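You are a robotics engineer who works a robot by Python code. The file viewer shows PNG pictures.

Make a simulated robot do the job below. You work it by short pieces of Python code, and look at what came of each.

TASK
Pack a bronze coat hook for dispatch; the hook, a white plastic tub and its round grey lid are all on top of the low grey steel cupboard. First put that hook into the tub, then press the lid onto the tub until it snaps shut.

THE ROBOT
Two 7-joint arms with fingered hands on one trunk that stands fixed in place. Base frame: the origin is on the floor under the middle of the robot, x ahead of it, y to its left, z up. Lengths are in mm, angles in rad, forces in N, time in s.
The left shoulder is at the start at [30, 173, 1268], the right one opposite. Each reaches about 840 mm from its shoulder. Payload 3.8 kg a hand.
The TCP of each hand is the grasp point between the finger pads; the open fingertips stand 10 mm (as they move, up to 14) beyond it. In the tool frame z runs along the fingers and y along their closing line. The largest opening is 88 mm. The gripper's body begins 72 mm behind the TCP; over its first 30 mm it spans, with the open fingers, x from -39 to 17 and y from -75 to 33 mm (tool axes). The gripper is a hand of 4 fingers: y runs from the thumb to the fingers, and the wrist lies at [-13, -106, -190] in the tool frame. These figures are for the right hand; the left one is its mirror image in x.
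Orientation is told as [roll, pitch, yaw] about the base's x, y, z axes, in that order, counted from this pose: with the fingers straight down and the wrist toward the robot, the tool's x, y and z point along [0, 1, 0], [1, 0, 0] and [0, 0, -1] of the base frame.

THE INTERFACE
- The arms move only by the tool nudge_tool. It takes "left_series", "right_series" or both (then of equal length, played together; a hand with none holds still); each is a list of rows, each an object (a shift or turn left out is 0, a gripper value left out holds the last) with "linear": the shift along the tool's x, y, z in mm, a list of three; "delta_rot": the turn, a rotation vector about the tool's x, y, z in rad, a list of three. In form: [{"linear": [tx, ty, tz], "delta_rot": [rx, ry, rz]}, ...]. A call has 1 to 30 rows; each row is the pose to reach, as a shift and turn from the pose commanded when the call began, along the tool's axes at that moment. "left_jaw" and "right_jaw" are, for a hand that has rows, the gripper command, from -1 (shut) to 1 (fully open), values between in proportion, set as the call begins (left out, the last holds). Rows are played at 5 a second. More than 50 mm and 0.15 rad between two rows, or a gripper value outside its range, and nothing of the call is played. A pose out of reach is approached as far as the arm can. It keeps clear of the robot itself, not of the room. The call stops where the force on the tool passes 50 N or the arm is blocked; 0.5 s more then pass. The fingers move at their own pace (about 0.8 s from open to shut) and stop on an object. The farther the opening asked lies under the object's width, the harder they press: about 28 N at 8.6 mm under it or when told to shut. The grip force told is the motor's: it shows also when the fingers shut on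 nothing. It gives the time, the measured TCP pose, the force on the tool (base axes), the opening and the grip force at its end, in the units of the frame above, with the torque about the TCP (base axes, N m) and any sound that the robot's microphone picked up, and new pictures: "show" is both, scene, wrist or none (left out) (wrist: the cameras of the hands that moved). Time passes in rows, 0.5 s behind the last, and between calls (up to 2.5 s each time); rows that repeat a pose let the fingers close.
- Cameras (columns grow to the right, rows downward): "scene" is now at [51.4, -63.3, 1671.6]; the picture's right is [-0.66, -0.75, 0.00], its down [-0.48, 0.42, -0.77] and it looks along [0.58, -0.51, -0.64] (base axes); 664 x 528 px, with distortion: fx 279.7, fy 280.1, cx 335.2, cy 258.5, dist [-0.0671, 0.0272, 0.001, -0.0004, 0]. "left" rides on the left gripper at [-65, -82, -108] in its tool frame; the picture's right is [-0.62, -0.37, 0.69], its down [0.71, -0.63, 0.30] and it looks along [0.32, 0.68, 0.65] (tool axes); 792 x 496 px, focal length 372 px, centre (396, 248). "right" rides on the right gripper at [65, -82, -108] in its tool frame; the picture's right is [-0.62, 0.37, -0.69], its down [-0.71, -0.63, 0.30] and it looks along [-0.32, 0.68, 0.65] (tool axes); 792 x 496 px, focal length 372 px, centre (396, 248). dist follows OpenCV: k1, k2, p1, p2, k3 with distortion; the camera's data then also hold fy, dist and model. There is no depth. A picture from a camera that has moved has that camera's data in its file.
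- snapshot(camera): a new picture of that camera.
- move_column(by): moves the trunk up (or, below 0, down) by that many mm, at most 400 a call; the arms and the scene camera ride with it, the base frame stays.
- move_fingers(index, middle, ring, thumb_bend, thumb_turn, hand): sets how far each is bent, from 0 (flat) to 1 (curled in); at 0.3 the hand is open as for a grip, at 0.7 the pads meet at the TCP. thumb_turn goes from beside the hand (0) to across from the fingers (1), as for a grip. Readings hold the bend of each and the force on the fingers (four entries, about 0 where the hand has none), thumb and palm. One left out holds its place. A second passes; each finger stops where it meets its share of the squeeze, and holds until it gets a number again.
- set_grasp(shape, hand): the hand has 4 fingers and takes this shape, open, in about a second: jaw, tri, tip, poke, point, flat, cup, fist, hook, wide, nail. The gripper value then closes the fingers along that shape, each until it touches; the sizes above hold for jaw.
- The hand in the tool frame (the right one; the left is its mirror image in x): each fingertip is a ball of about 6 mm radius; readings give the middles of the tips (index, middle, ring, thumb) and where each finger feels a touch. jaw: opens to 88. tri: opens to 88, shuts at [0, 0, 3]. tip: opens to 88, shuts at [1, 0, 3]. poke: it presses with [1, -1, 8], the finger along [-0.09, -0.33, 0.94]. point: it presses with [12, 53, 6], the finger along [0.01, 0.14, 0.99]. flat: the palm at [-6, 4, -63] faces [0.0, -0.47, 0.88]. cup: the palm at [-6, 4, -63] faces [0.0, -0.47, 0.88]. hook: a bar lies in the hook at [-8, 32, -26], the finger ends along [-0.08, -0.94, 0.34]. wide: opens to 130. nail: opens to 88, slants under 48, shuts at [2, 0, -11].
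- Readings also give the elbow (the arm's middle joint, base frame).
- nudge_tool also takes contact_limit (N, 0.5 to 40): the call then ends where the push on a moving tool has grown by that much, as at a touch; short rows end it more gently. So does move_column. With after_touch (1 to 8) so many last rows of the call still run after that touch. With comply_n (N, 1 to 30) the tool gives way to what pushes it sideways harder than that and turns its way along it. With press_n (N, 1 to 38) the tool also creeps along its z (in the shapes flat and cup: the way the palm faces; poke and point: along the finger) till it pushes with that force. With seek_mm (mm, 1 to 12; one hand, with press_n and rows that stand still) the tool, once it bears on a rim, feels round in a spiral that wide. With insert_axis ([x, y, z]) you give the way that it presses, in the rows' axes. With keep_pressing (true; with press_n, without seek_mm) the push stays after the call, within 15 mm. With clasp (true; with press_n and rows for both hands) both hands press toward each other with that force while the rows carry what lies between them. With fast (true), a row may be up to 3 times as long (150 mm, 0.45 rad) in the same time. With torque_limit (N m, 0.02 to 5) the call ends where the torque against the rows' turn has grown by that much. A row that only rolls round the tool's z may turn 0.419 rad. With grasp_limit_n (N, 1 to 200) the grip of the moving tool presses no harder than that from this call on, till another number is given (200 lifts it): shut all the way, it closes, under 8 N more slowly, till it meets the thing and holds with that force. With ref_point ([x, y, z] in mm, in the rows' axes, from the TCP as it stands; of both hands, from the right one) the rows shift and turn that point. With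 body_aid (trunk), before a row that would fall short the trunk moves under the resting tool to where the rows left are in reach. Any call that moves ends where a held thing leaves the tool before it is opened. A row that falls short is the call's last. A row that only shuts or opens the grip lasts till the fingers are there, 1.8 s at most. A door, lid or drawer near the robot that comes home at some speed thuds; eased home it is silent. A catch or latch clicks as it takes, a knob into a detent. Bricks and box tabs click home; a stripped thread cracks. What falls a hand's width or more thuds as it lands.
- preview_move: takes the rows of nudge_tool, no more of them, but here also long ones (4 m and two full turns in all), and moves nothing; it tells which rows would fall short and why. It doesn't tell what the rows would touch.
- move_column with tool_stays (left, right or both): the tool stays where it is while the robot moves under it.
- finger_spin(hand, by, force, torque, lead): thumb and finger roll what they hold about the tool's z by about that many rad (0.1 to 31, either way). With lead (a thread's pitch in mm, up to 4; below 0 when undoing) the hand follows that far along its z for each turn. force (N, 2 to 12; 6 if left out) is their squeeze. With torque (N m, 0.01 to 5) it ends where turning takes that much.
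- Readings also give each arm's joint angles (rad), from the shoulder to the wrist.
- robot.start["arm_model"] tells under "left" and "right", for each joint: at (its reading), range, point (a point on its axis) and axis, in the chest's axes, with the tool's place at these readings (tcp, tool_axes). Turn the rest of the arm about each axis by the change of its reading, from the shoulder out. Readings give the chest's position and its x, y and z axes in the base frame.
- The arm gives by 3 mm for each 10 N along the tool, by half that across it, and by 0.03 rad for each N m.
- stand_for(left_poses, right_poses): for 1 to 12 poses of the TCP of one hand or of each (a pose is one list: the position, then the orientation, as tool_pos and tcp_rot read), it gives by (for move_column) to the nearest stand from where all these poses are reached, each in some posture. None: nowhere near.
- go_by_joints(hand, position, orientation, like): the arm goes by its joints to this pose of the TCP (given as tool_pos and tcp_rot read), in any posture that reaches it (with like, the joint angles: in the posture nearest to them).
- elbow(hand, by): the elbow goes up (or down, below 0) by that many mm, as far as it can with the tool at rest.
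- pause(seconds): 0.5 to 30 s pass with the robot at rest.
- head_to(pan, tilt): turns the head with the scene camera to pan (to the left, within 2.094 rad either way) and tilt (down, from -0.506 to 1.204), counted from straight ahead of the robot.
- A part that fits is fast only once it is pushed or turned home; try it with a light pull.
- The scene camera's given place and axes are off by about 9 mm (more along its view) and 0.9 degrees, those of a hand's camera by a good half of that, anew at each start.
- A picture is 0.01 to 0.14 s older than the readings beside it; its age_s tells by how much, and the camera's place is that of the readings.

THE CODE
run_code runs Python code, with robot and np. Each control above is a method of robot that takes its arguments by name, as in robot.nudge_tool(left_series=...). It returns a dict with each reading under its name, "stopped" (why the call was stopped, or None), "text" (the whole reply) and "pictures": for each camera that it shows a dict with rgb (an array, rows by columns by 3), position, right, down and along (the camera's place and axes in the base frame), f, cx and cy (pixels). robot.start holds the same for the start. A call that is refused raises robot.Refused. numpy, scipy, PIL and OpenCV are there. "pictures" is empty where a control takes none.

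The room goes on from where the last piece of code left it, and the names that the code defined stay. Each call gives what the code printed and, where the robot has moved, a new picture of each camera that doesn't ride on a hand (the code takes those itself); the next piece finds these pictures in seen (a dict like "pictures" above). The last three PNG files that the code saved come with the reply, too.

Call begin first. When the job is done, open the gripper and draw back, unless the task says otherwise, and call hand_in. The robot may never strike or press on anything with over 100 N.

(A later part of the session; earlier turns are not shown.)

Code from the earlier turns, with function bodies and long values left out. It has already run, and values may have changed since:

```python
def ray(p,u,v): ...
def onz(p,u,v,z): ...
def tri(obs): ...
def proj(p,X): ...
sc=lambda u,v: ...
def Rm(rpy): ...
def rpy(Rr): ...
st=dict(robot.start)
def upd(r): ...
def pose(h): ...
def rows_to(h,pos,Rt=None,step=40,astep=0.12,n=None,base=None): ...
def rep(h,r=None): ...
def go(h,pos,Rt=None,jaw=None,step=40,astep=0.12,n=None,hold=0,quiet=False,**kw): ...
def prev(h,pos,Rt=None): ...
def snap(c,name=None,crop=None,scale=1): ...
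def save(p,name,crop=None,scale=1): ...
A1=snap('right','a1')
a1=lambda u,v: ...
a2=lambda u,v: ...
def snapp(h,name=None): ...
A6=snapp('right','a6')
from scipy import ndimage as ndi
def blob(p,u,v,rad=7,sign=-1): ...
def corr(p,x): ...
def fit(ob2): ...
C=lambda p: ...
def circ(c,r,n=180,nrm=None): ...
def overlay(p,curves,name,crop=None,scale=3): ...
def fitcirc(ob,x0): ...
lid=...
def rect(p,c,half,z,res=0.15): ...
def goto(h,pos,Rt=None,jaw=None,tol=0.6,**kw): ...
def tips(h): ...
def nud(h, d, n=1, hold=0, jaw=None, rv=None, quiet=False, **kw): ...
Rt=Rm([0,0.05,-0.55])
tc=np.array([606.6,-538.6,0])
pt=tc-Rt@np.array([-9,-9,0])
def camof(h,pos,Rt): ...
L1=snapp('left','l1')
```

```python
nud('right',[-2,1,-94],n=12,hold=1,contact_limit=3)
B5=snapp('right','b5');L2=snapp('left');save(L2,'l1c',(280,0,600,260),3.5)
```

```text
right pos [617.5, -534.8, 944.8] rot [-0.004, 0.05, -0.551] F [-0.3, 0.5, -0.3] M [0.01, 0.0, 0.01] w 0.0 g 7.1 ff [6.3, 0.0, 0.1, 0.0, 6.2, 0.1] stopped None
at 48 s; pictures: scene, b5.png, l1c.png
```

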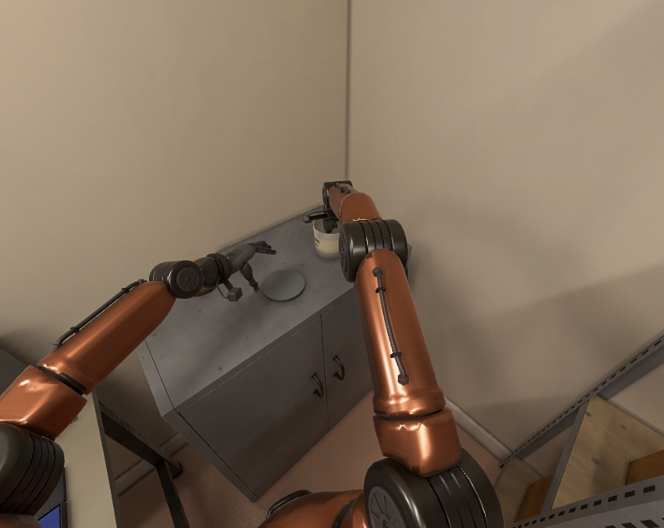

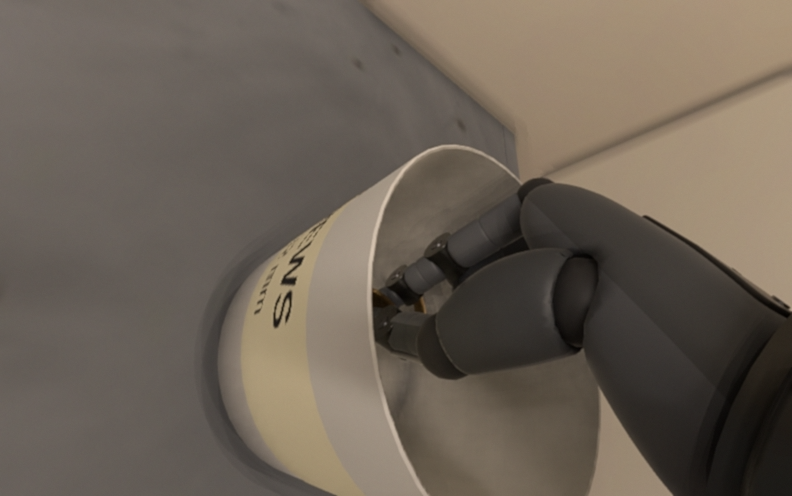

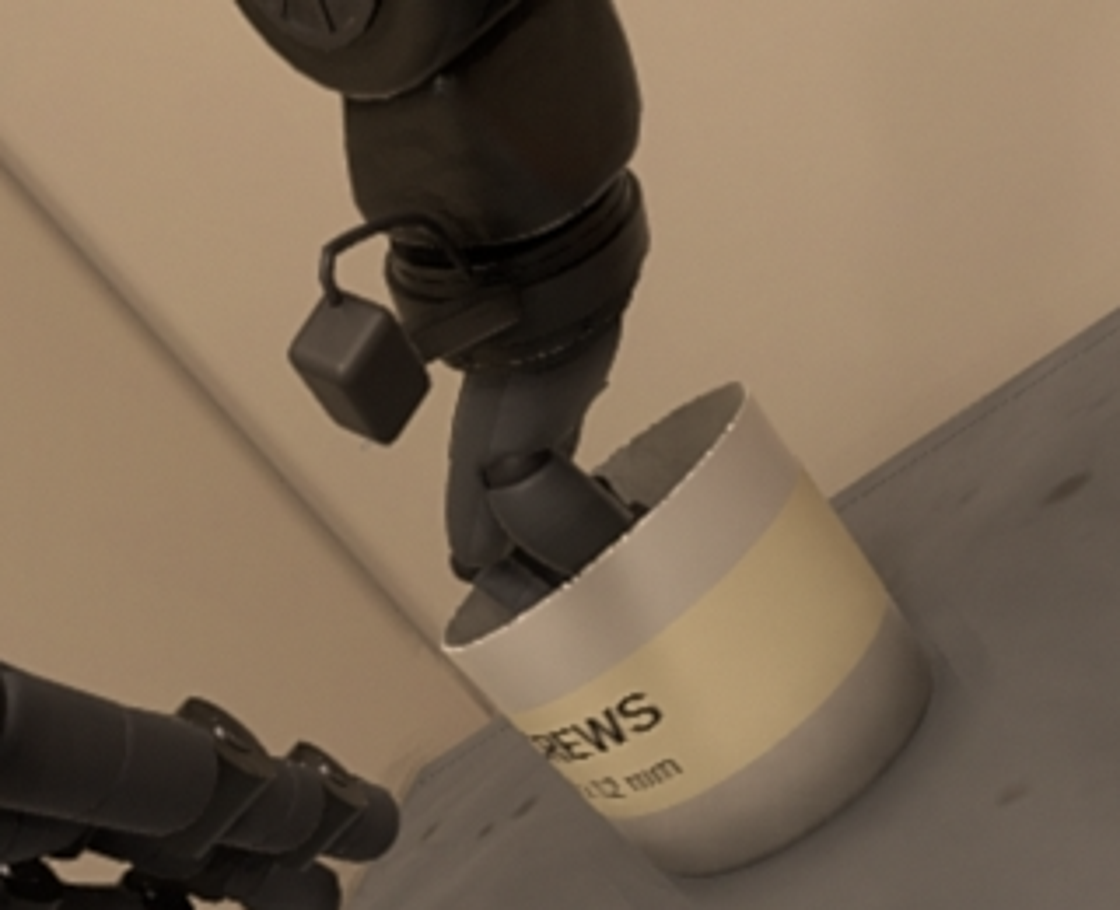

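```python
Rc=pose('right')[1]
d=Rc@np.array([-2,-4,0.])
nud('right',[d[0],d[1],0],n=1,contact_limit=2)
nud('right',[0,0,-18],n=6,hold=1,contact_limit=2)
B5=snapp('right','b5');L2=snapp('left');save(L2,'l1c',(280,0,600,260),3.5)
```

```text
right pos [614.0, -534.8, 944.9] rot [-0.004, 0.05, -0.551] F [-0.6, -0.1, 0.9] M [0.0, 0.0, -0.04] w 0.0 g 7.0 ff [6.3, 0.1, 0.0, 0.0, 6.2, 0.1] stopped None
right pos [612.2, -534.7, 927.9] rot [-0.004, 0.05, -0.551] F [-0.2, -0.2, 0.3] M [0.01, -0.03, -0.03] w 0.0 g 6.7 ff [6.3, 0.1, 0.0, 0.0, 6.3, 0.0] stopped None
at 51 s; pictures: scene, b5.png, l1c.png
```

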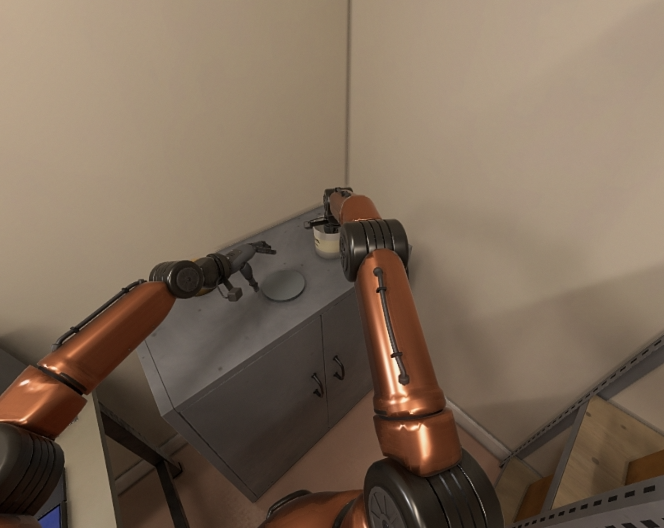

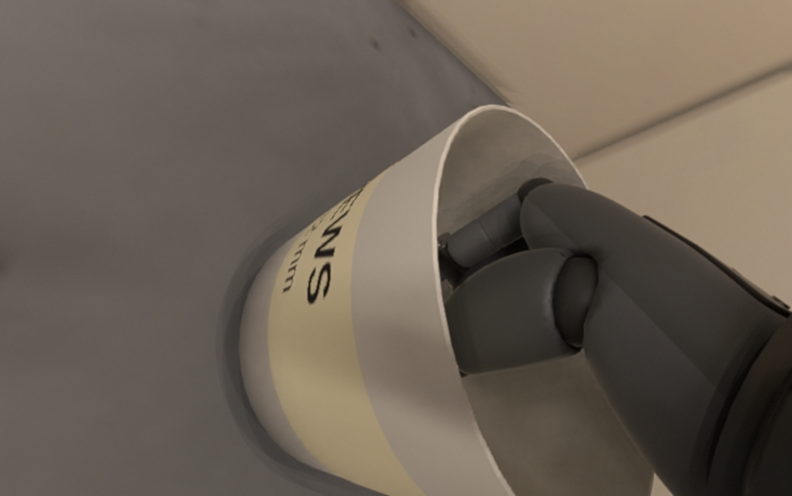

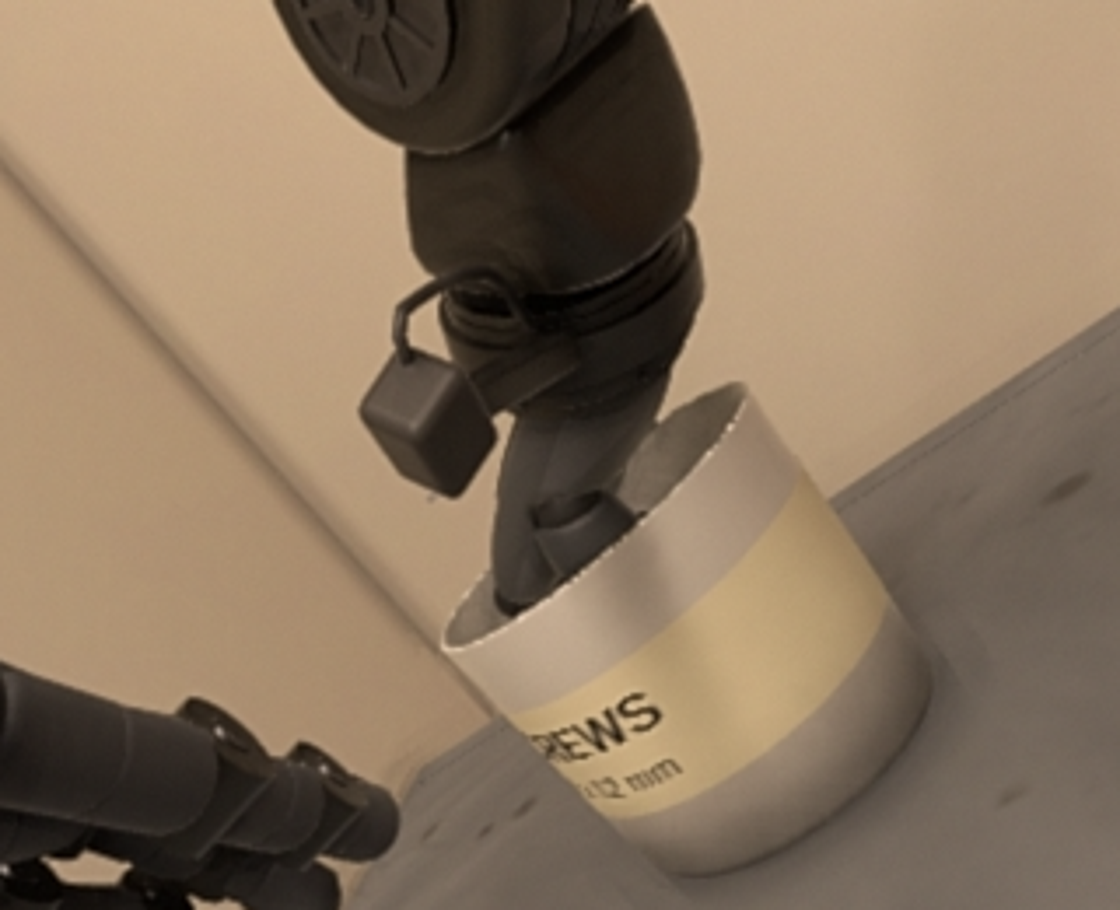

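```python
r=nud('right',[0,0,-14],n=9,hold=1,contact_limit=2)
print(st['right_fingertips'])
B5=snapp('right','b5');L2=snapp('left');save(L2,'l1c',(280,0,600,260),3.5)
```

```text
right pos [612.5, -534.9, 914.4] rot [-0.004, 0.05, -0.551] F [1.2, -0.8, -0.2] M [-0.02, -0.01, -0.04] w 0.0 g 7.6 ff [6.6, 0.1, 0.1, 0.0, 6.5, 0.0] stopped None
[[2.7, 3.0, 3.4], [-7.0, -1.5, -50.4], [-20.5, -3.6, -55.1], [2.1, -7.4, 2.5]]
at 53 s; pictures: scene, b5.png, l1c.png
```

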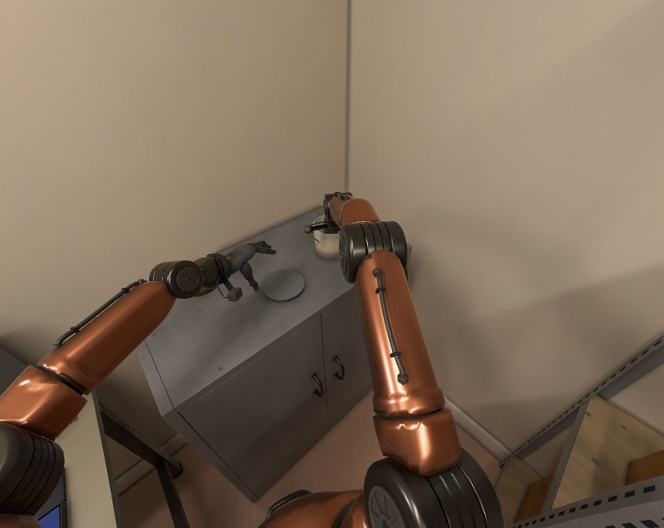

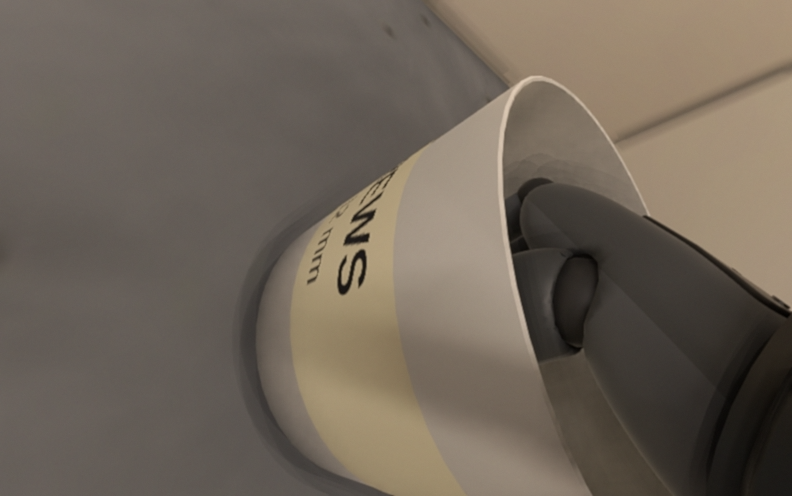

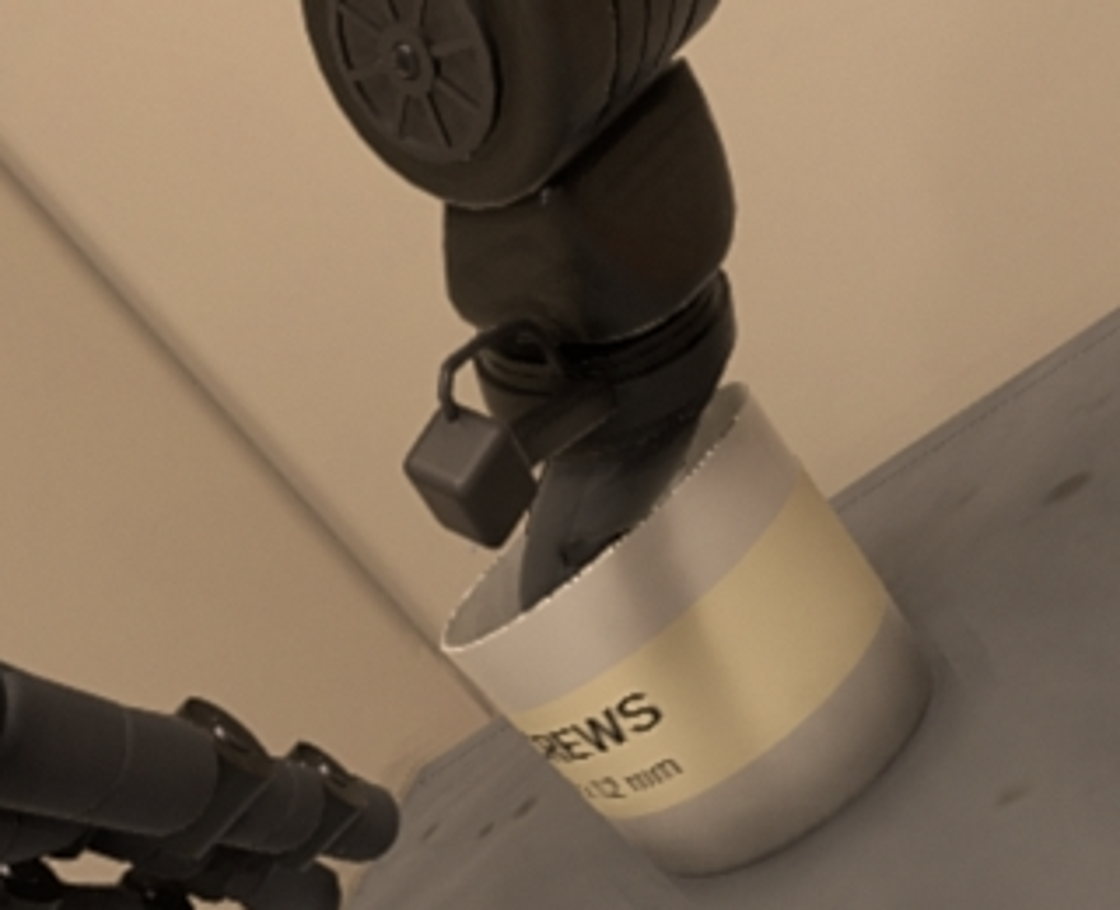

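```python
nud('right',[0,0,0],hold=4,jaw=-0.68)
nud('right',[0,0,30],n=6,contact_limit=3)
nud('right',[0,0,115],n=8,hold=1)
B6=snapp('right','b6');L2=snapp('left');save(L2,'l1c',(280,0,600,260),3.5)
```

```text
right pos [612.5, -535.0, 914.7] rot [-0.004, 0.05, -0.551] F [-0.5, -0.3, 0.6] M [0.0, -0.03, 0.02] w 15.6 g 0.0 ff [1.1, 0.1, 0.1, 0.1, 0.0, 0.0] stopped None
right pos [612.0, -534.9, 944.3] rot [-0.004, 0.05, -0.551] F [0.3, 0.2, -0.1] M [-0.04, 0.0, 0.0] w 15.6 g 0.2 ff [0.0, 0.0, 0.0, 0.1, 0.0, 0.1] stopped None
right pos [613.9, -533.5, 1060.3] rot [-0.004, 0.05, -0.551] F [-1.1, 0.5, -0.5] M [-0.05, -0.01, 0.02] w 15.6 g 0.0 ff [0.0, 0.0, 0.1, 0.0, 0.0, 0.0] stopped None
at 59 s; pictures: scene, b6.png, l1c.png
```

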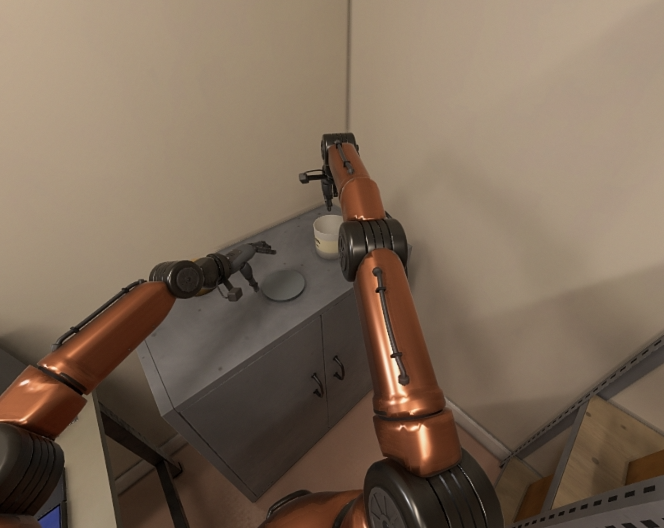

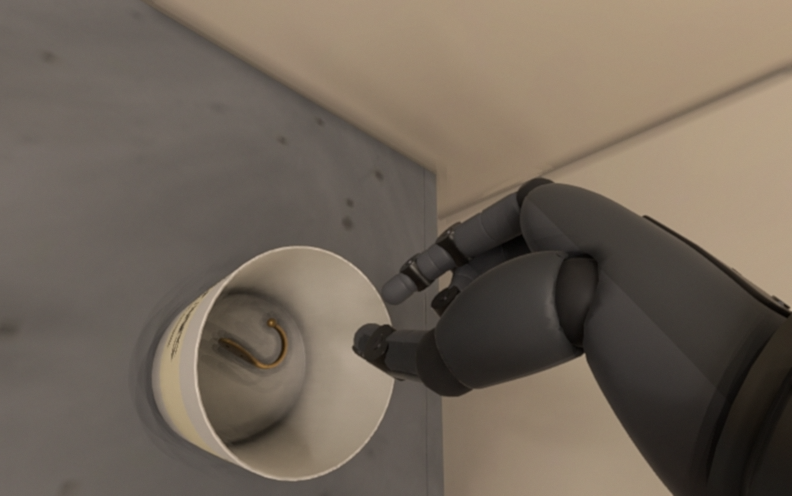

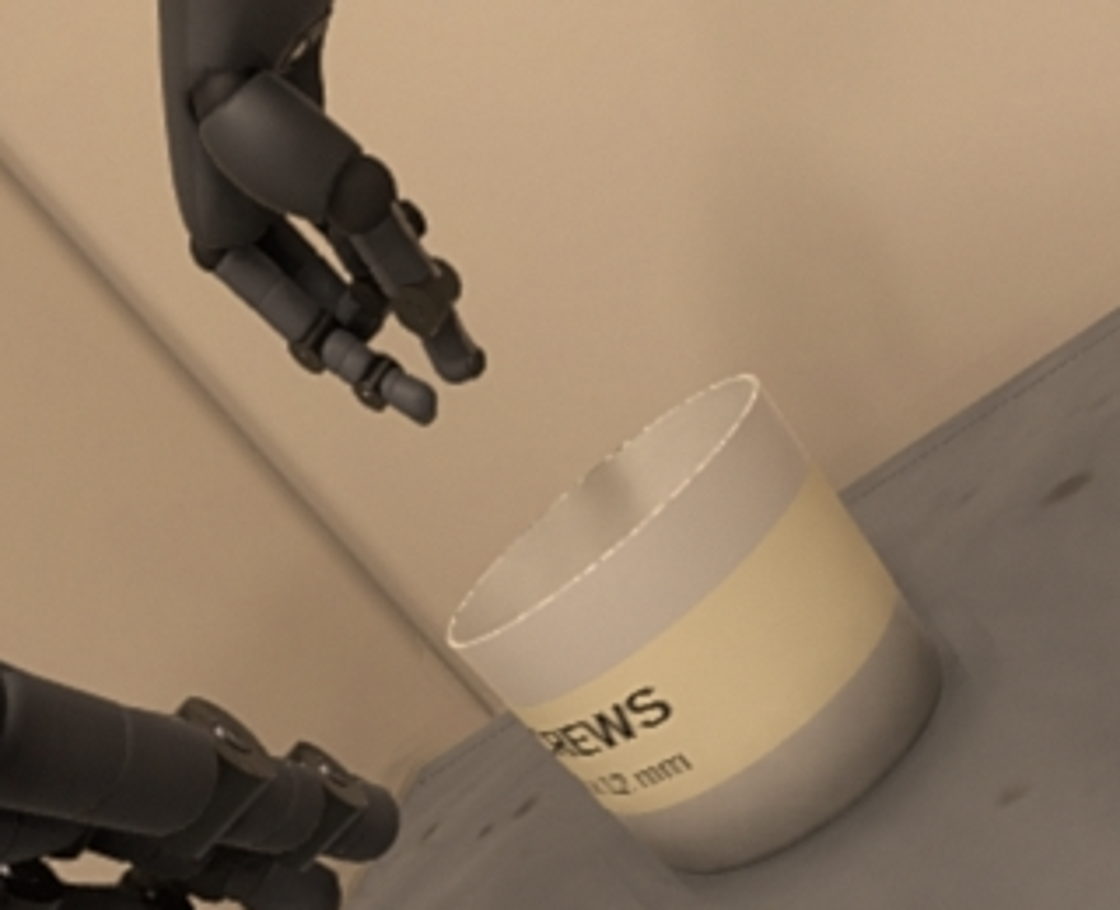

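```python
go('left',[470,-100,1010],Rm([-0.2,-0.4,-0.8]),step=30,astep=0.1)
go('right',[570,-560,1090],Rm([0,0,-0.5]),hold=2)
r=upd(robot.set_grasp(shape='wide',hand='right'));print(st['right_width'],st['right_fingertips'])
for j in [0.9,0.8,0.7,1]:
    r=upd(robot.nudge_tool(right_series=[{}]*3,right_jaw=j));print(j,st['right_width'],st['right_fingertips'],st['right_bend'])
T1=snapp('right','t1')
go('right',[590,-490,1070],Rm([0,0,-1.1]),hold=3)
T2=snapp('right','t2')
go('right',[540,-570,1060],Rm([0,-0.1,0.0]),hold=3)
T3=snapp('right','t3')
```

```text
left pos [465.9, -98.9, 1008.4] rot [-0.204, -0.407, -0.797] F [-0.7, -0.4, 0.0] M [0.01, 0.04, -0.01] w 87.5 g 0.0 ff [0.0, 0.1, 0.0, 0.0, 0.1, 0.0] stopped None
right pos [568.7, -560.1, 1088.8] rot [0.004, -0.002, -0.507] F [0.5, -0.8, -0.1] M [0.04, -0.03, 0.01] w 15.6 g 0.0 ff [0.1, 0.0, 0.0, 0.0, 0.0, 0.0] stopped None
127.8 [[4.2, 68.0, -10.7], [-10.6, 68.9, -10.4], [-23.1, 65.4, -10.7], [-0.6, -69.0, -11.7]]
0.9 123.2 [[5.2, 66.6, -8.6], [-9.0, 67.9, -7.8], [-22.7, 68.2, -10.9], [-0.4, -66.5, -9.9]] [0.17, 0.18, 0.15, 0.0, 1.0]
0.8 116.3 [[4.8, 63.2, -7.6], [-9.0, 63.9, -5.2], [-23.2, 64.6, -8.4], [0.2, -62.9, -6.5]] [0.2, 0.21, 0.18, 0.0, 1.0]
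0.7 109.8 [[4.5, 61.1, -5.1], [-8.6, 61.7, -3.2], [-23.4, 61.5, -6.1], [0.0, -62.7, -4.5]] [0.22, 0.23, 0.21, 0.0, 1.0]
1 129.6 [[4.9, 70.1, -12.4], [-9.1, 71.1, -11.2], [-23.0, 71.1, -13.8], [-0.6, -71.8, -13.1]] [0.12, 0.15, 0.12, 0.0, 1.0]
right pos [590.3, -489.4, 1070.1] rot [0.003, -0.001, -1.093] F [-0.4, -0.5, -0.3] M [0.03, 0.0, -0.03] w 129.6 g 0.1 ff [0.0, 0.1, 0.0, 0.0, 0.0, 0.1] stopped None
right pos [540.6, -570.9, 1059.0] rot [-0.001, -0.102, -0.004] F [0.1, -0.5, -0.1] M [0.01, 0.02, 0.0] w 129.6 g 0.1 ff [0.1, 0.0, 0.0, 0.0, 0.0, 0.0] stopped None
at 72 s; pictures: scene, t1.png, t2.png, t3.png
```

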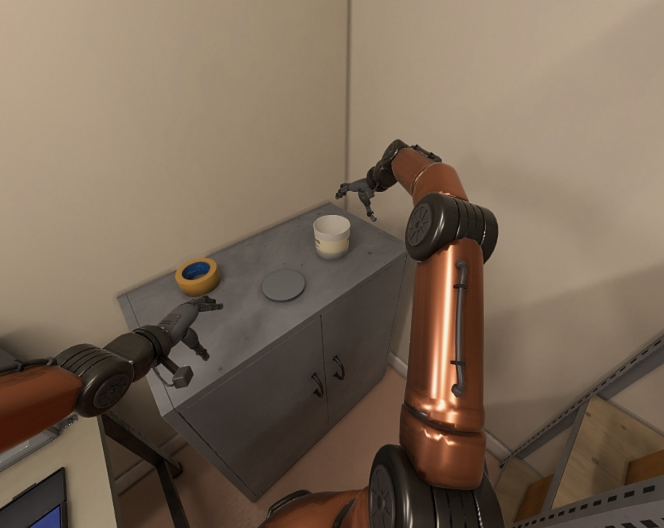

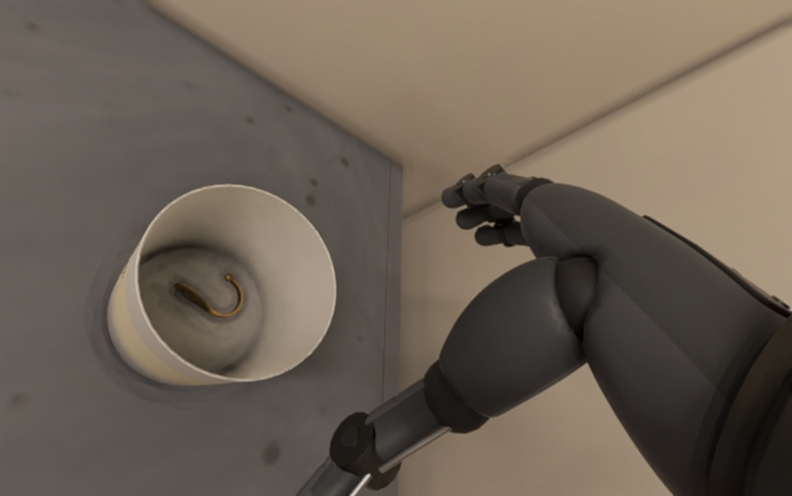

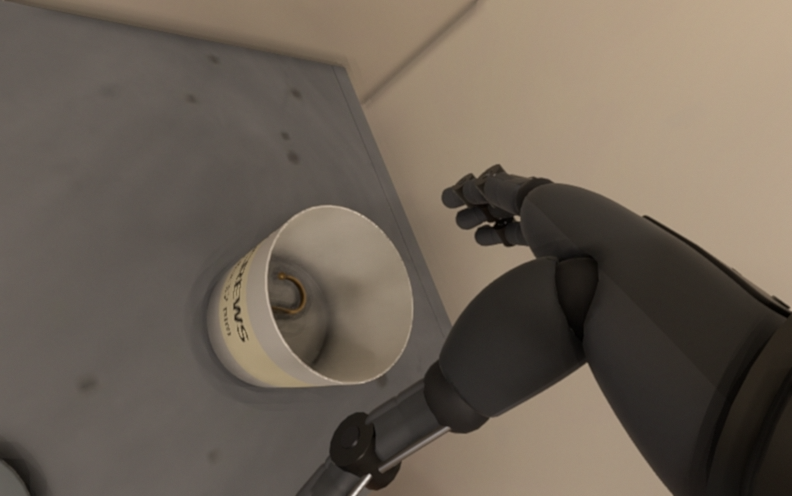

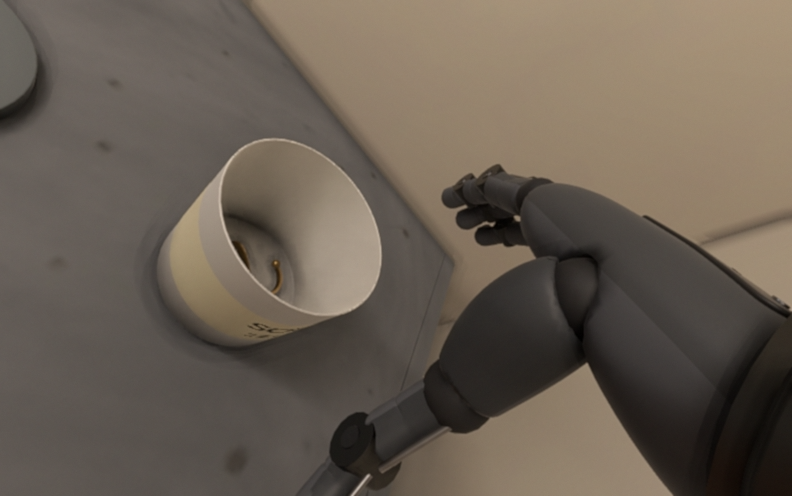

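```python
go('right',[520,-380,1060],Rm([0,0,0.1]),hold=3)
D1=snapp('right')
go('right',[545,-340,1030],Rm([0,0,-0.5]),hold=3)
D2=snapp('right','d2')
go('right',[560,-300,1030],Rm([0,0,-0.9]),hold=3)
D3=snapp('right')
def edgepts(p,c,r,mode,w=5,n=90,nrm=None,thr=2.0,mask=None):
    g=ndi.gaussian_filter(p['rgb'].astype(float).mean(2),0.7)
    a=proj(p,circ(c,r,n,nrm));t=np.roll(a,-1,0)-np.roll(a,1,0);nn=np.stack([t[:,1],-t[:,0]],1);nn/=np.linalg.norm(nn,axis=1)[:,None]
    if np.mean(np.sum(nn*(a-a.mean(0)),1))<0: nn=-nn
    s=np.arange(-w-2,w+2.01,0.25);out=[]
    for q,m in zip(a,nn):
        if not(w+3<q[0]<g.shape[1]-w-3 and w+3<q[1]<g.shape[0]-w-3): continue
        if mask is not None and not mask(q): continue
        v=ndi.map_coordinates(g,[q[1]+s*m[1],q[0]+s*m[0]],order=3,prefilter=False)
        if mode=='ridge':
            e=np.minimum(v[8:-8]-v[:-16],v[8:-8]-v[16:]);
        else:
            e=(v[4:-12]-v[12:-4])
        i=np.argmax(e)
        if e[i]>thr and 0<i<len(e)-1: out.append(q+s[8+i]*m)
    return out
tub2=np.array([605,-542,1001,56.])
for w in (8,4,3):
    E=[(C(p),edgepts(C(p),tub2[:3],tub2[3],'ridge',w)) for p in (T1,T2,T3,B6)]
    tub2=fitcirc(E,tub2)
for e in E: print(len(e[1]));fitcirc([e],tub2)
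lid2=lid.copy()
for w in (4,3):
    EL=[(C(p),edgepts(C(p),lid2[:3],lid2[3],'edge',w)) for p in (D1,D2,D3,A1,A6)]
    lid2=fitcirc(EL,lid2)
overlay(C(T1),[circ(tub2[:3],tub2[3])],'o1',(90,170,350,400),4)
overlay(C(D2),[circ(lid2[:3],lid2[3]),circ([lid2[0],lid2[1],901],lid2[3])],'o2',(120,180,400,460),3.5)
```

```text
right pos [517.8, -378.3, 1061.4] rot [0.001, 0.001, 0.103] F [0.3, -0.2, 0.4] M [0.02, 0.01, 0.04] w 129.6 g 0.1 ff [0.0, 0.0, 0.1, 0.1, 0.0, 0.0] stopped None
right pos [545.8, -340.3, 1029.0] rot [-0.007, -0.002, -0.503] F [0.8, -0.2, 0.4] M [-0.02, 0.02, 0.02] w 129.6 g 0.2 ff [0.0, 0.0, 0.0, 0.1, 0.0, 0.1] stopped None
right pos [560.7, -300.6, 1029.2] rot [0.001, -0.001, -0.902] F [0.2, 0.8, 0.6] M [0.01, -0.01, 0.02] w 129.6 g 0.0 ff [0.0, 0.0, 0.0, 0.1, 0.0, 0.1] stopped None
[ 603.6 -535.8 1002.    54.9] rms 0.76
[ 603.6 -535.4 1002.2   54.7] rms 0.75
[ 603.6 -535.3 1002.1   54.8] rms 0.69
89
[ 526.5 -461.  1200.2    0. ] rms 0.0
79
[ 608.7 -384.7 1180.4    0. ] rms 0.0
89
[ 445.3 -504.4 1159.7    0. ] rms 0.0
59
[ 579.8 -437.1 1173.6    0. ] rms 0.0
[ 570.5 -325.1  913.6   59. ] rms 0.8
[ 570.5 -325.1  913.7   58.9] rms 0.77
at 77 s; pictures: scene, d2.png, o1.png, o2.png
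```

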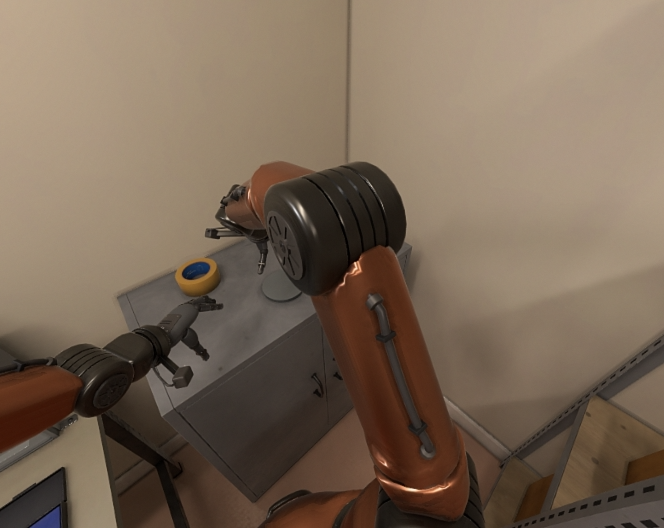

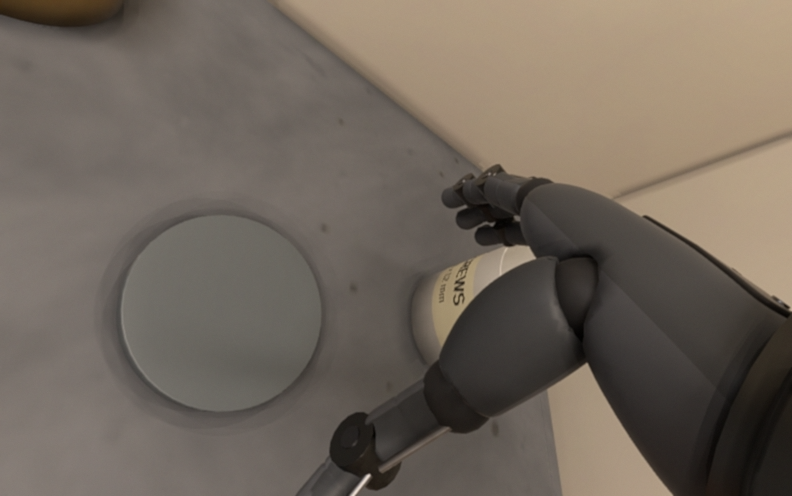

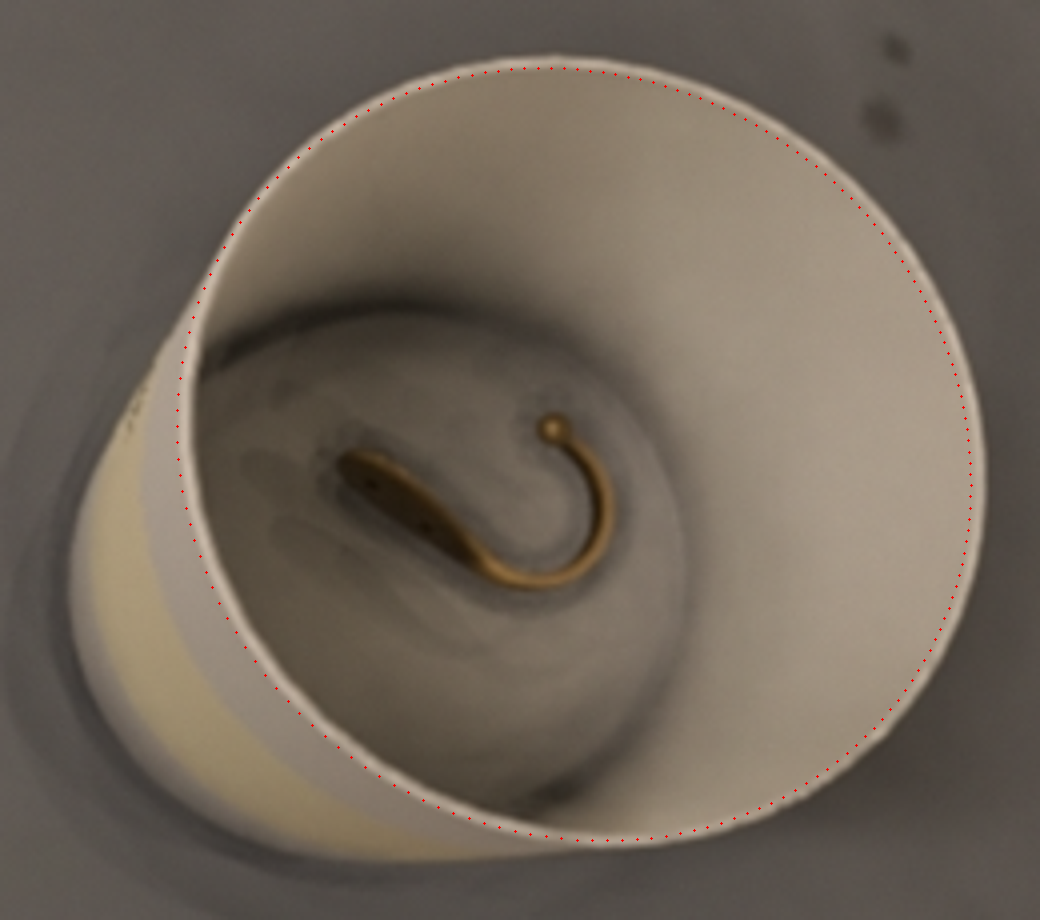

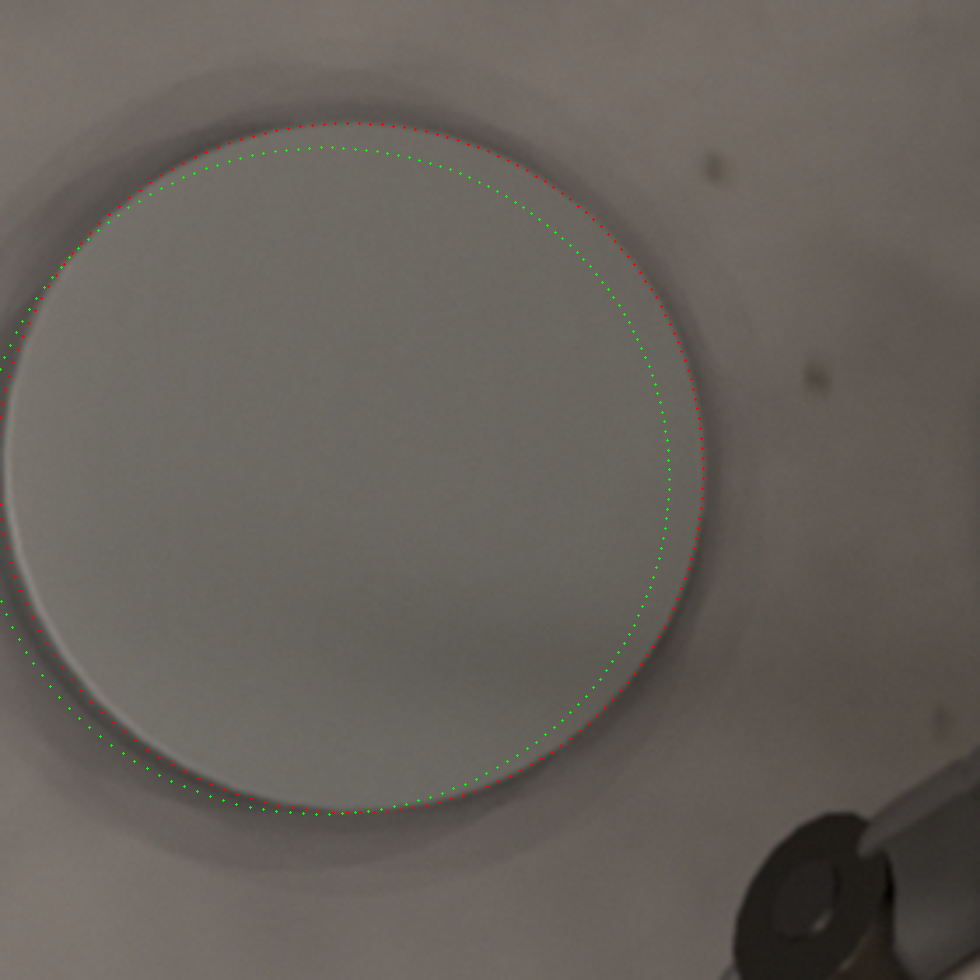

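```python
Rg=Rm([0,0,-0.5])
pg=np.array([570.8,-325,0])-Rg@np.array([-4.5,0,0]);pg[2]=935
go('right',[pg[0],pg[1],990],Rg,hold=1)
go('right',pg,Rg,step=15,hold=3)
print(pg);print(tips('right'))
G1=snapp('right','g1');L3=snapp('left','l3')
print(st['right_elbow'],st['right_joint angles'])
```

```text
right pos [573.0, -320.4, 990.8] rot [0.0, 0.002, -0.493] F [0.7, -0.1, -0.1] M [-0.03, -0.03, 0.01] w 129.6 g 0.0 ff [0.0, 0.1, 0.1, 0.0, 0.0, 0.0] stopped None
right pos [571.7, -320.9, 934.1] rot [-0.001, 0.006, -0.505] F [0.5, 0.0, 0.2] M [-0.03, 0.0, 0.01] w 129.6 g 0.1 ff [0.0, 0.0, 0.0, 0.0, 0.0, 0.0] stopped None
[ 572.95741492 -321.05087847  935.        ]
[[ 635.5 -350.6  946.1]
 [ 629.6 -363.3  944.9]
 [ 622.9 -375.5  947.5]
 [ 508.6 -286.7  947.6]]
[237.2, -228.8, 1302.4] [-0.253, 0.616, -0.595, 1.709, -0.723, 0.253, 0.915]
at 80 s; pictures: scene, g1.png, l3.png
```

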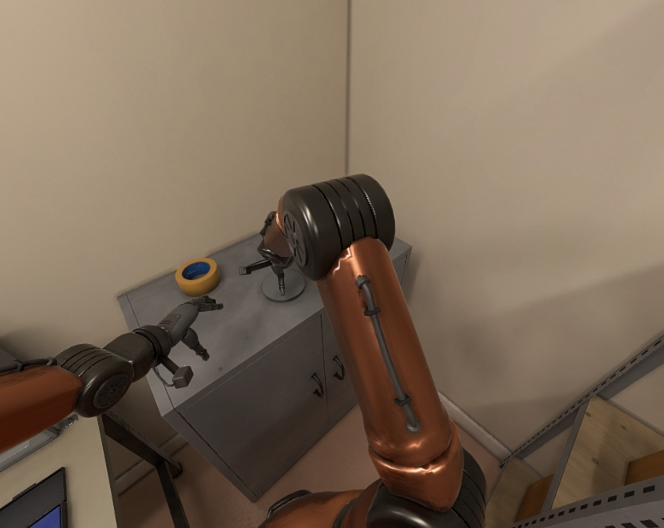

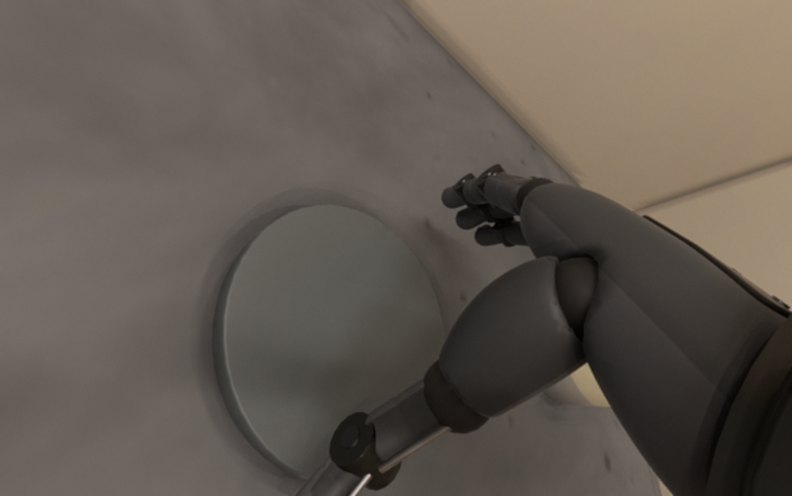

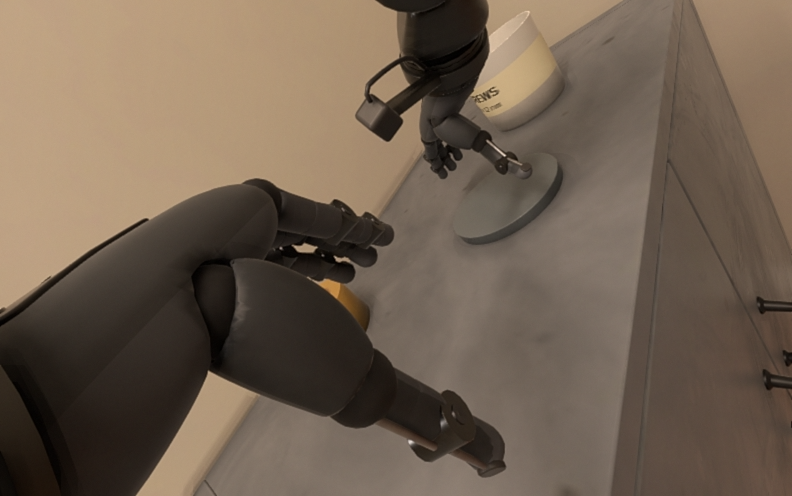

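```python
p,Rc=pose('right')
nud('right',[pg[0]-p[0],pg[1]-p[1],-14],n=3,contact_limit=2)
nud('right',[0,0,902.0-pose('right')[0][2]],n=8,hold=2,contact_limit=2)
T=tips('right');print(T,np.hypot(T[:,0]-570.6,T[:,1]+325))
G1=snapp('right','g1');L3=snapp('left');save(L3,'l3',(380,100,620,280),4.5)
```

```text
right pos [574.6, -321.4, 920.2] rot [-0.001, 0.006, -0.505] F [0.0, -1.6, -0.4] M [-0.01, 0.03, 0.0] w 129.6 g 0.0 ff [0.1, 0.0, 0.0, 0.0, 0.0, 0.0] stopped None
right pos [572.0, -321.8, 901.4] rot [-0.001, 0.006, -0.505] F [-0.3, 0.0, 0.0] M [0.03, 0.0, -0.01] w 129.6 g 0.1 ff [0.1, 0.0, 0.1, 0.0, 0.0, 0.0] stopped None
[[ 635.8 -351.5  913.4]
 [ 629.9 -364.2  912.2]
 [ 623.2 -376.4  914.8]
 [ 508.9 -287.6  914.9]] [70.37961353 71.08537121 73.54400044 72.15019057]
at 84 s; pictures: scene, g1.png, l3.png
```

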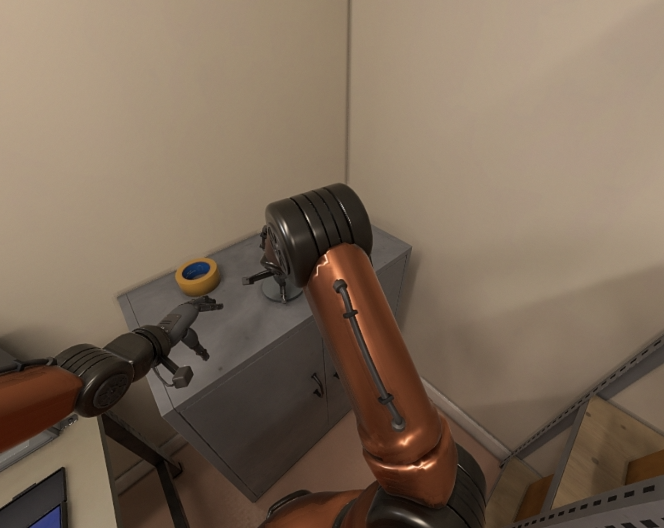

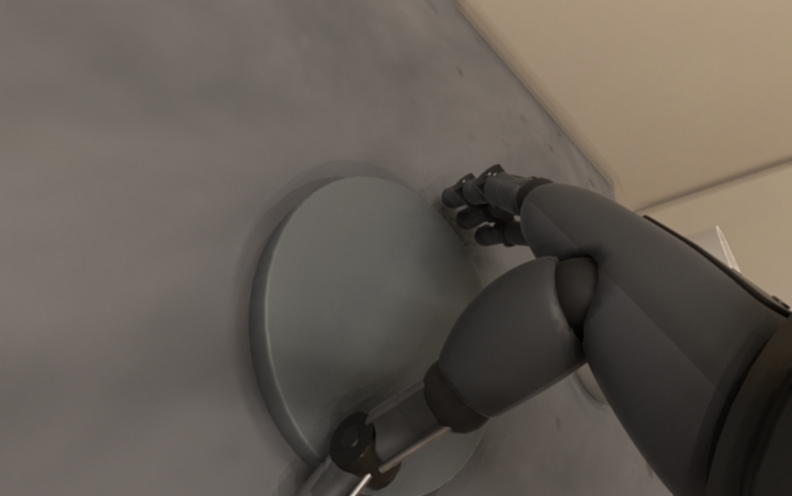

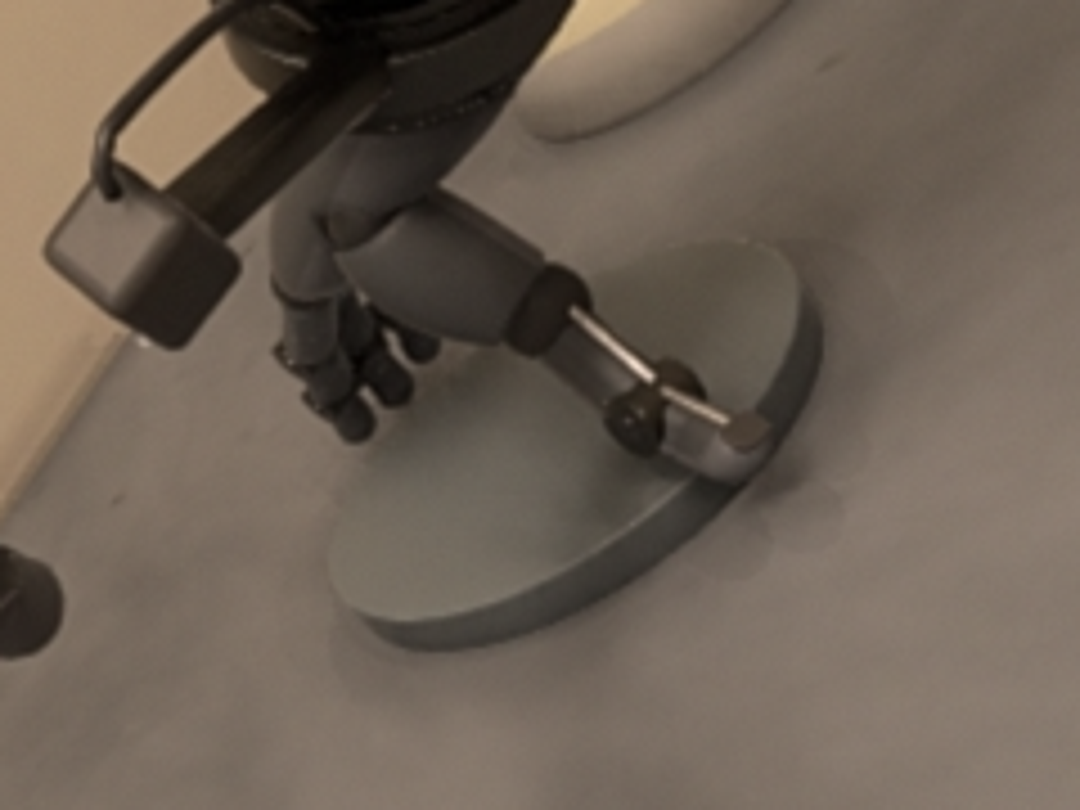

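```python
r=nud('right',[0,0,0],hold=7,jaw=0.4,grasp_limit_n=8)
print('\n'.join(l for l in r['text'].split('\n') if not l.startswith('left')))
T=tips('right');print(T,np.hypot(T[:,0]-570.6,T[:,1]+325))
G2=snapp('right','g1');L4=snapp('left');save(L4,'l3',(380,100,620,280),4.5)
```

```text
right pos [573.6, -321.8, 902.6] rot [-0.001, 0.004, -0.505] F [-0.4, 1.2, 3.2] M [0.03, 0.01, -0.01] w 115.9 g 4.7 ff [2.4, 1.8, 1.1, 0.0, 4.4, 0.1] stopped None
clock: 85.7
right_tool_pos: [573.6, -321.8, 902.6]
right_tcp_rot: [-0.001, 0.004, -0.505]
right_contact_force: [-0.4, 1.2, 3.2]
right_mean force: [-0.05, 0.07, 2.56]
right_moment: [0.03, 0.01, -0.01]
right_width: 115.9
right_grasp_force: 4.7
right_shape: wide
right_bend: [0.21, 0.23, 0.24, 0.0, 1.0]
right_finger forces: [2.4, 1.8, 1.1, 0.0, 4.4, 0.1]
right_fingertips: [[4.6, 60.9, -4.8], [-8.6, 61.4, -2.9], [-22.7, 58.9, -4.5], [0.3, -65.7, -8.5]]
right_touch: [[4.8, 55.2, -7.4], [-8.8, 60.0, -2.2], [-22.1, 54.3, -6.7], [0.2, -61.1, -7.2]]
right_joint angles: [-0.26, 0.695, -0.646, 1.717, -0.721, 0.166, 0.958]
right_elbow: [254.7, -213.6, 1289.0]
right joints allow a turn about the tool's z of: [1.92, -2.094]
trunk travel left (down, up): [-65.0, 525.0]
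chest position: [0.3, -0.1, 1059.1]
chest axes: [[1.0, 0.0, -0.0001], [0.0, 1.0, -0.0001], [0.0001, 0.0001, 1.0]]
head pan, tilt: [-0.726, 0.691]
[[ 629.1 -347.2  907.2]
 [ 623.2 -359.   905.3]
 [ 614.2 -370.2  906.9]
 [ 516.3 -289.8  911.4]] [62.57068003 62.63194073 62.80127387 64.71112733]
at 86 s; pictures: scene, g1.png, l3.png
```

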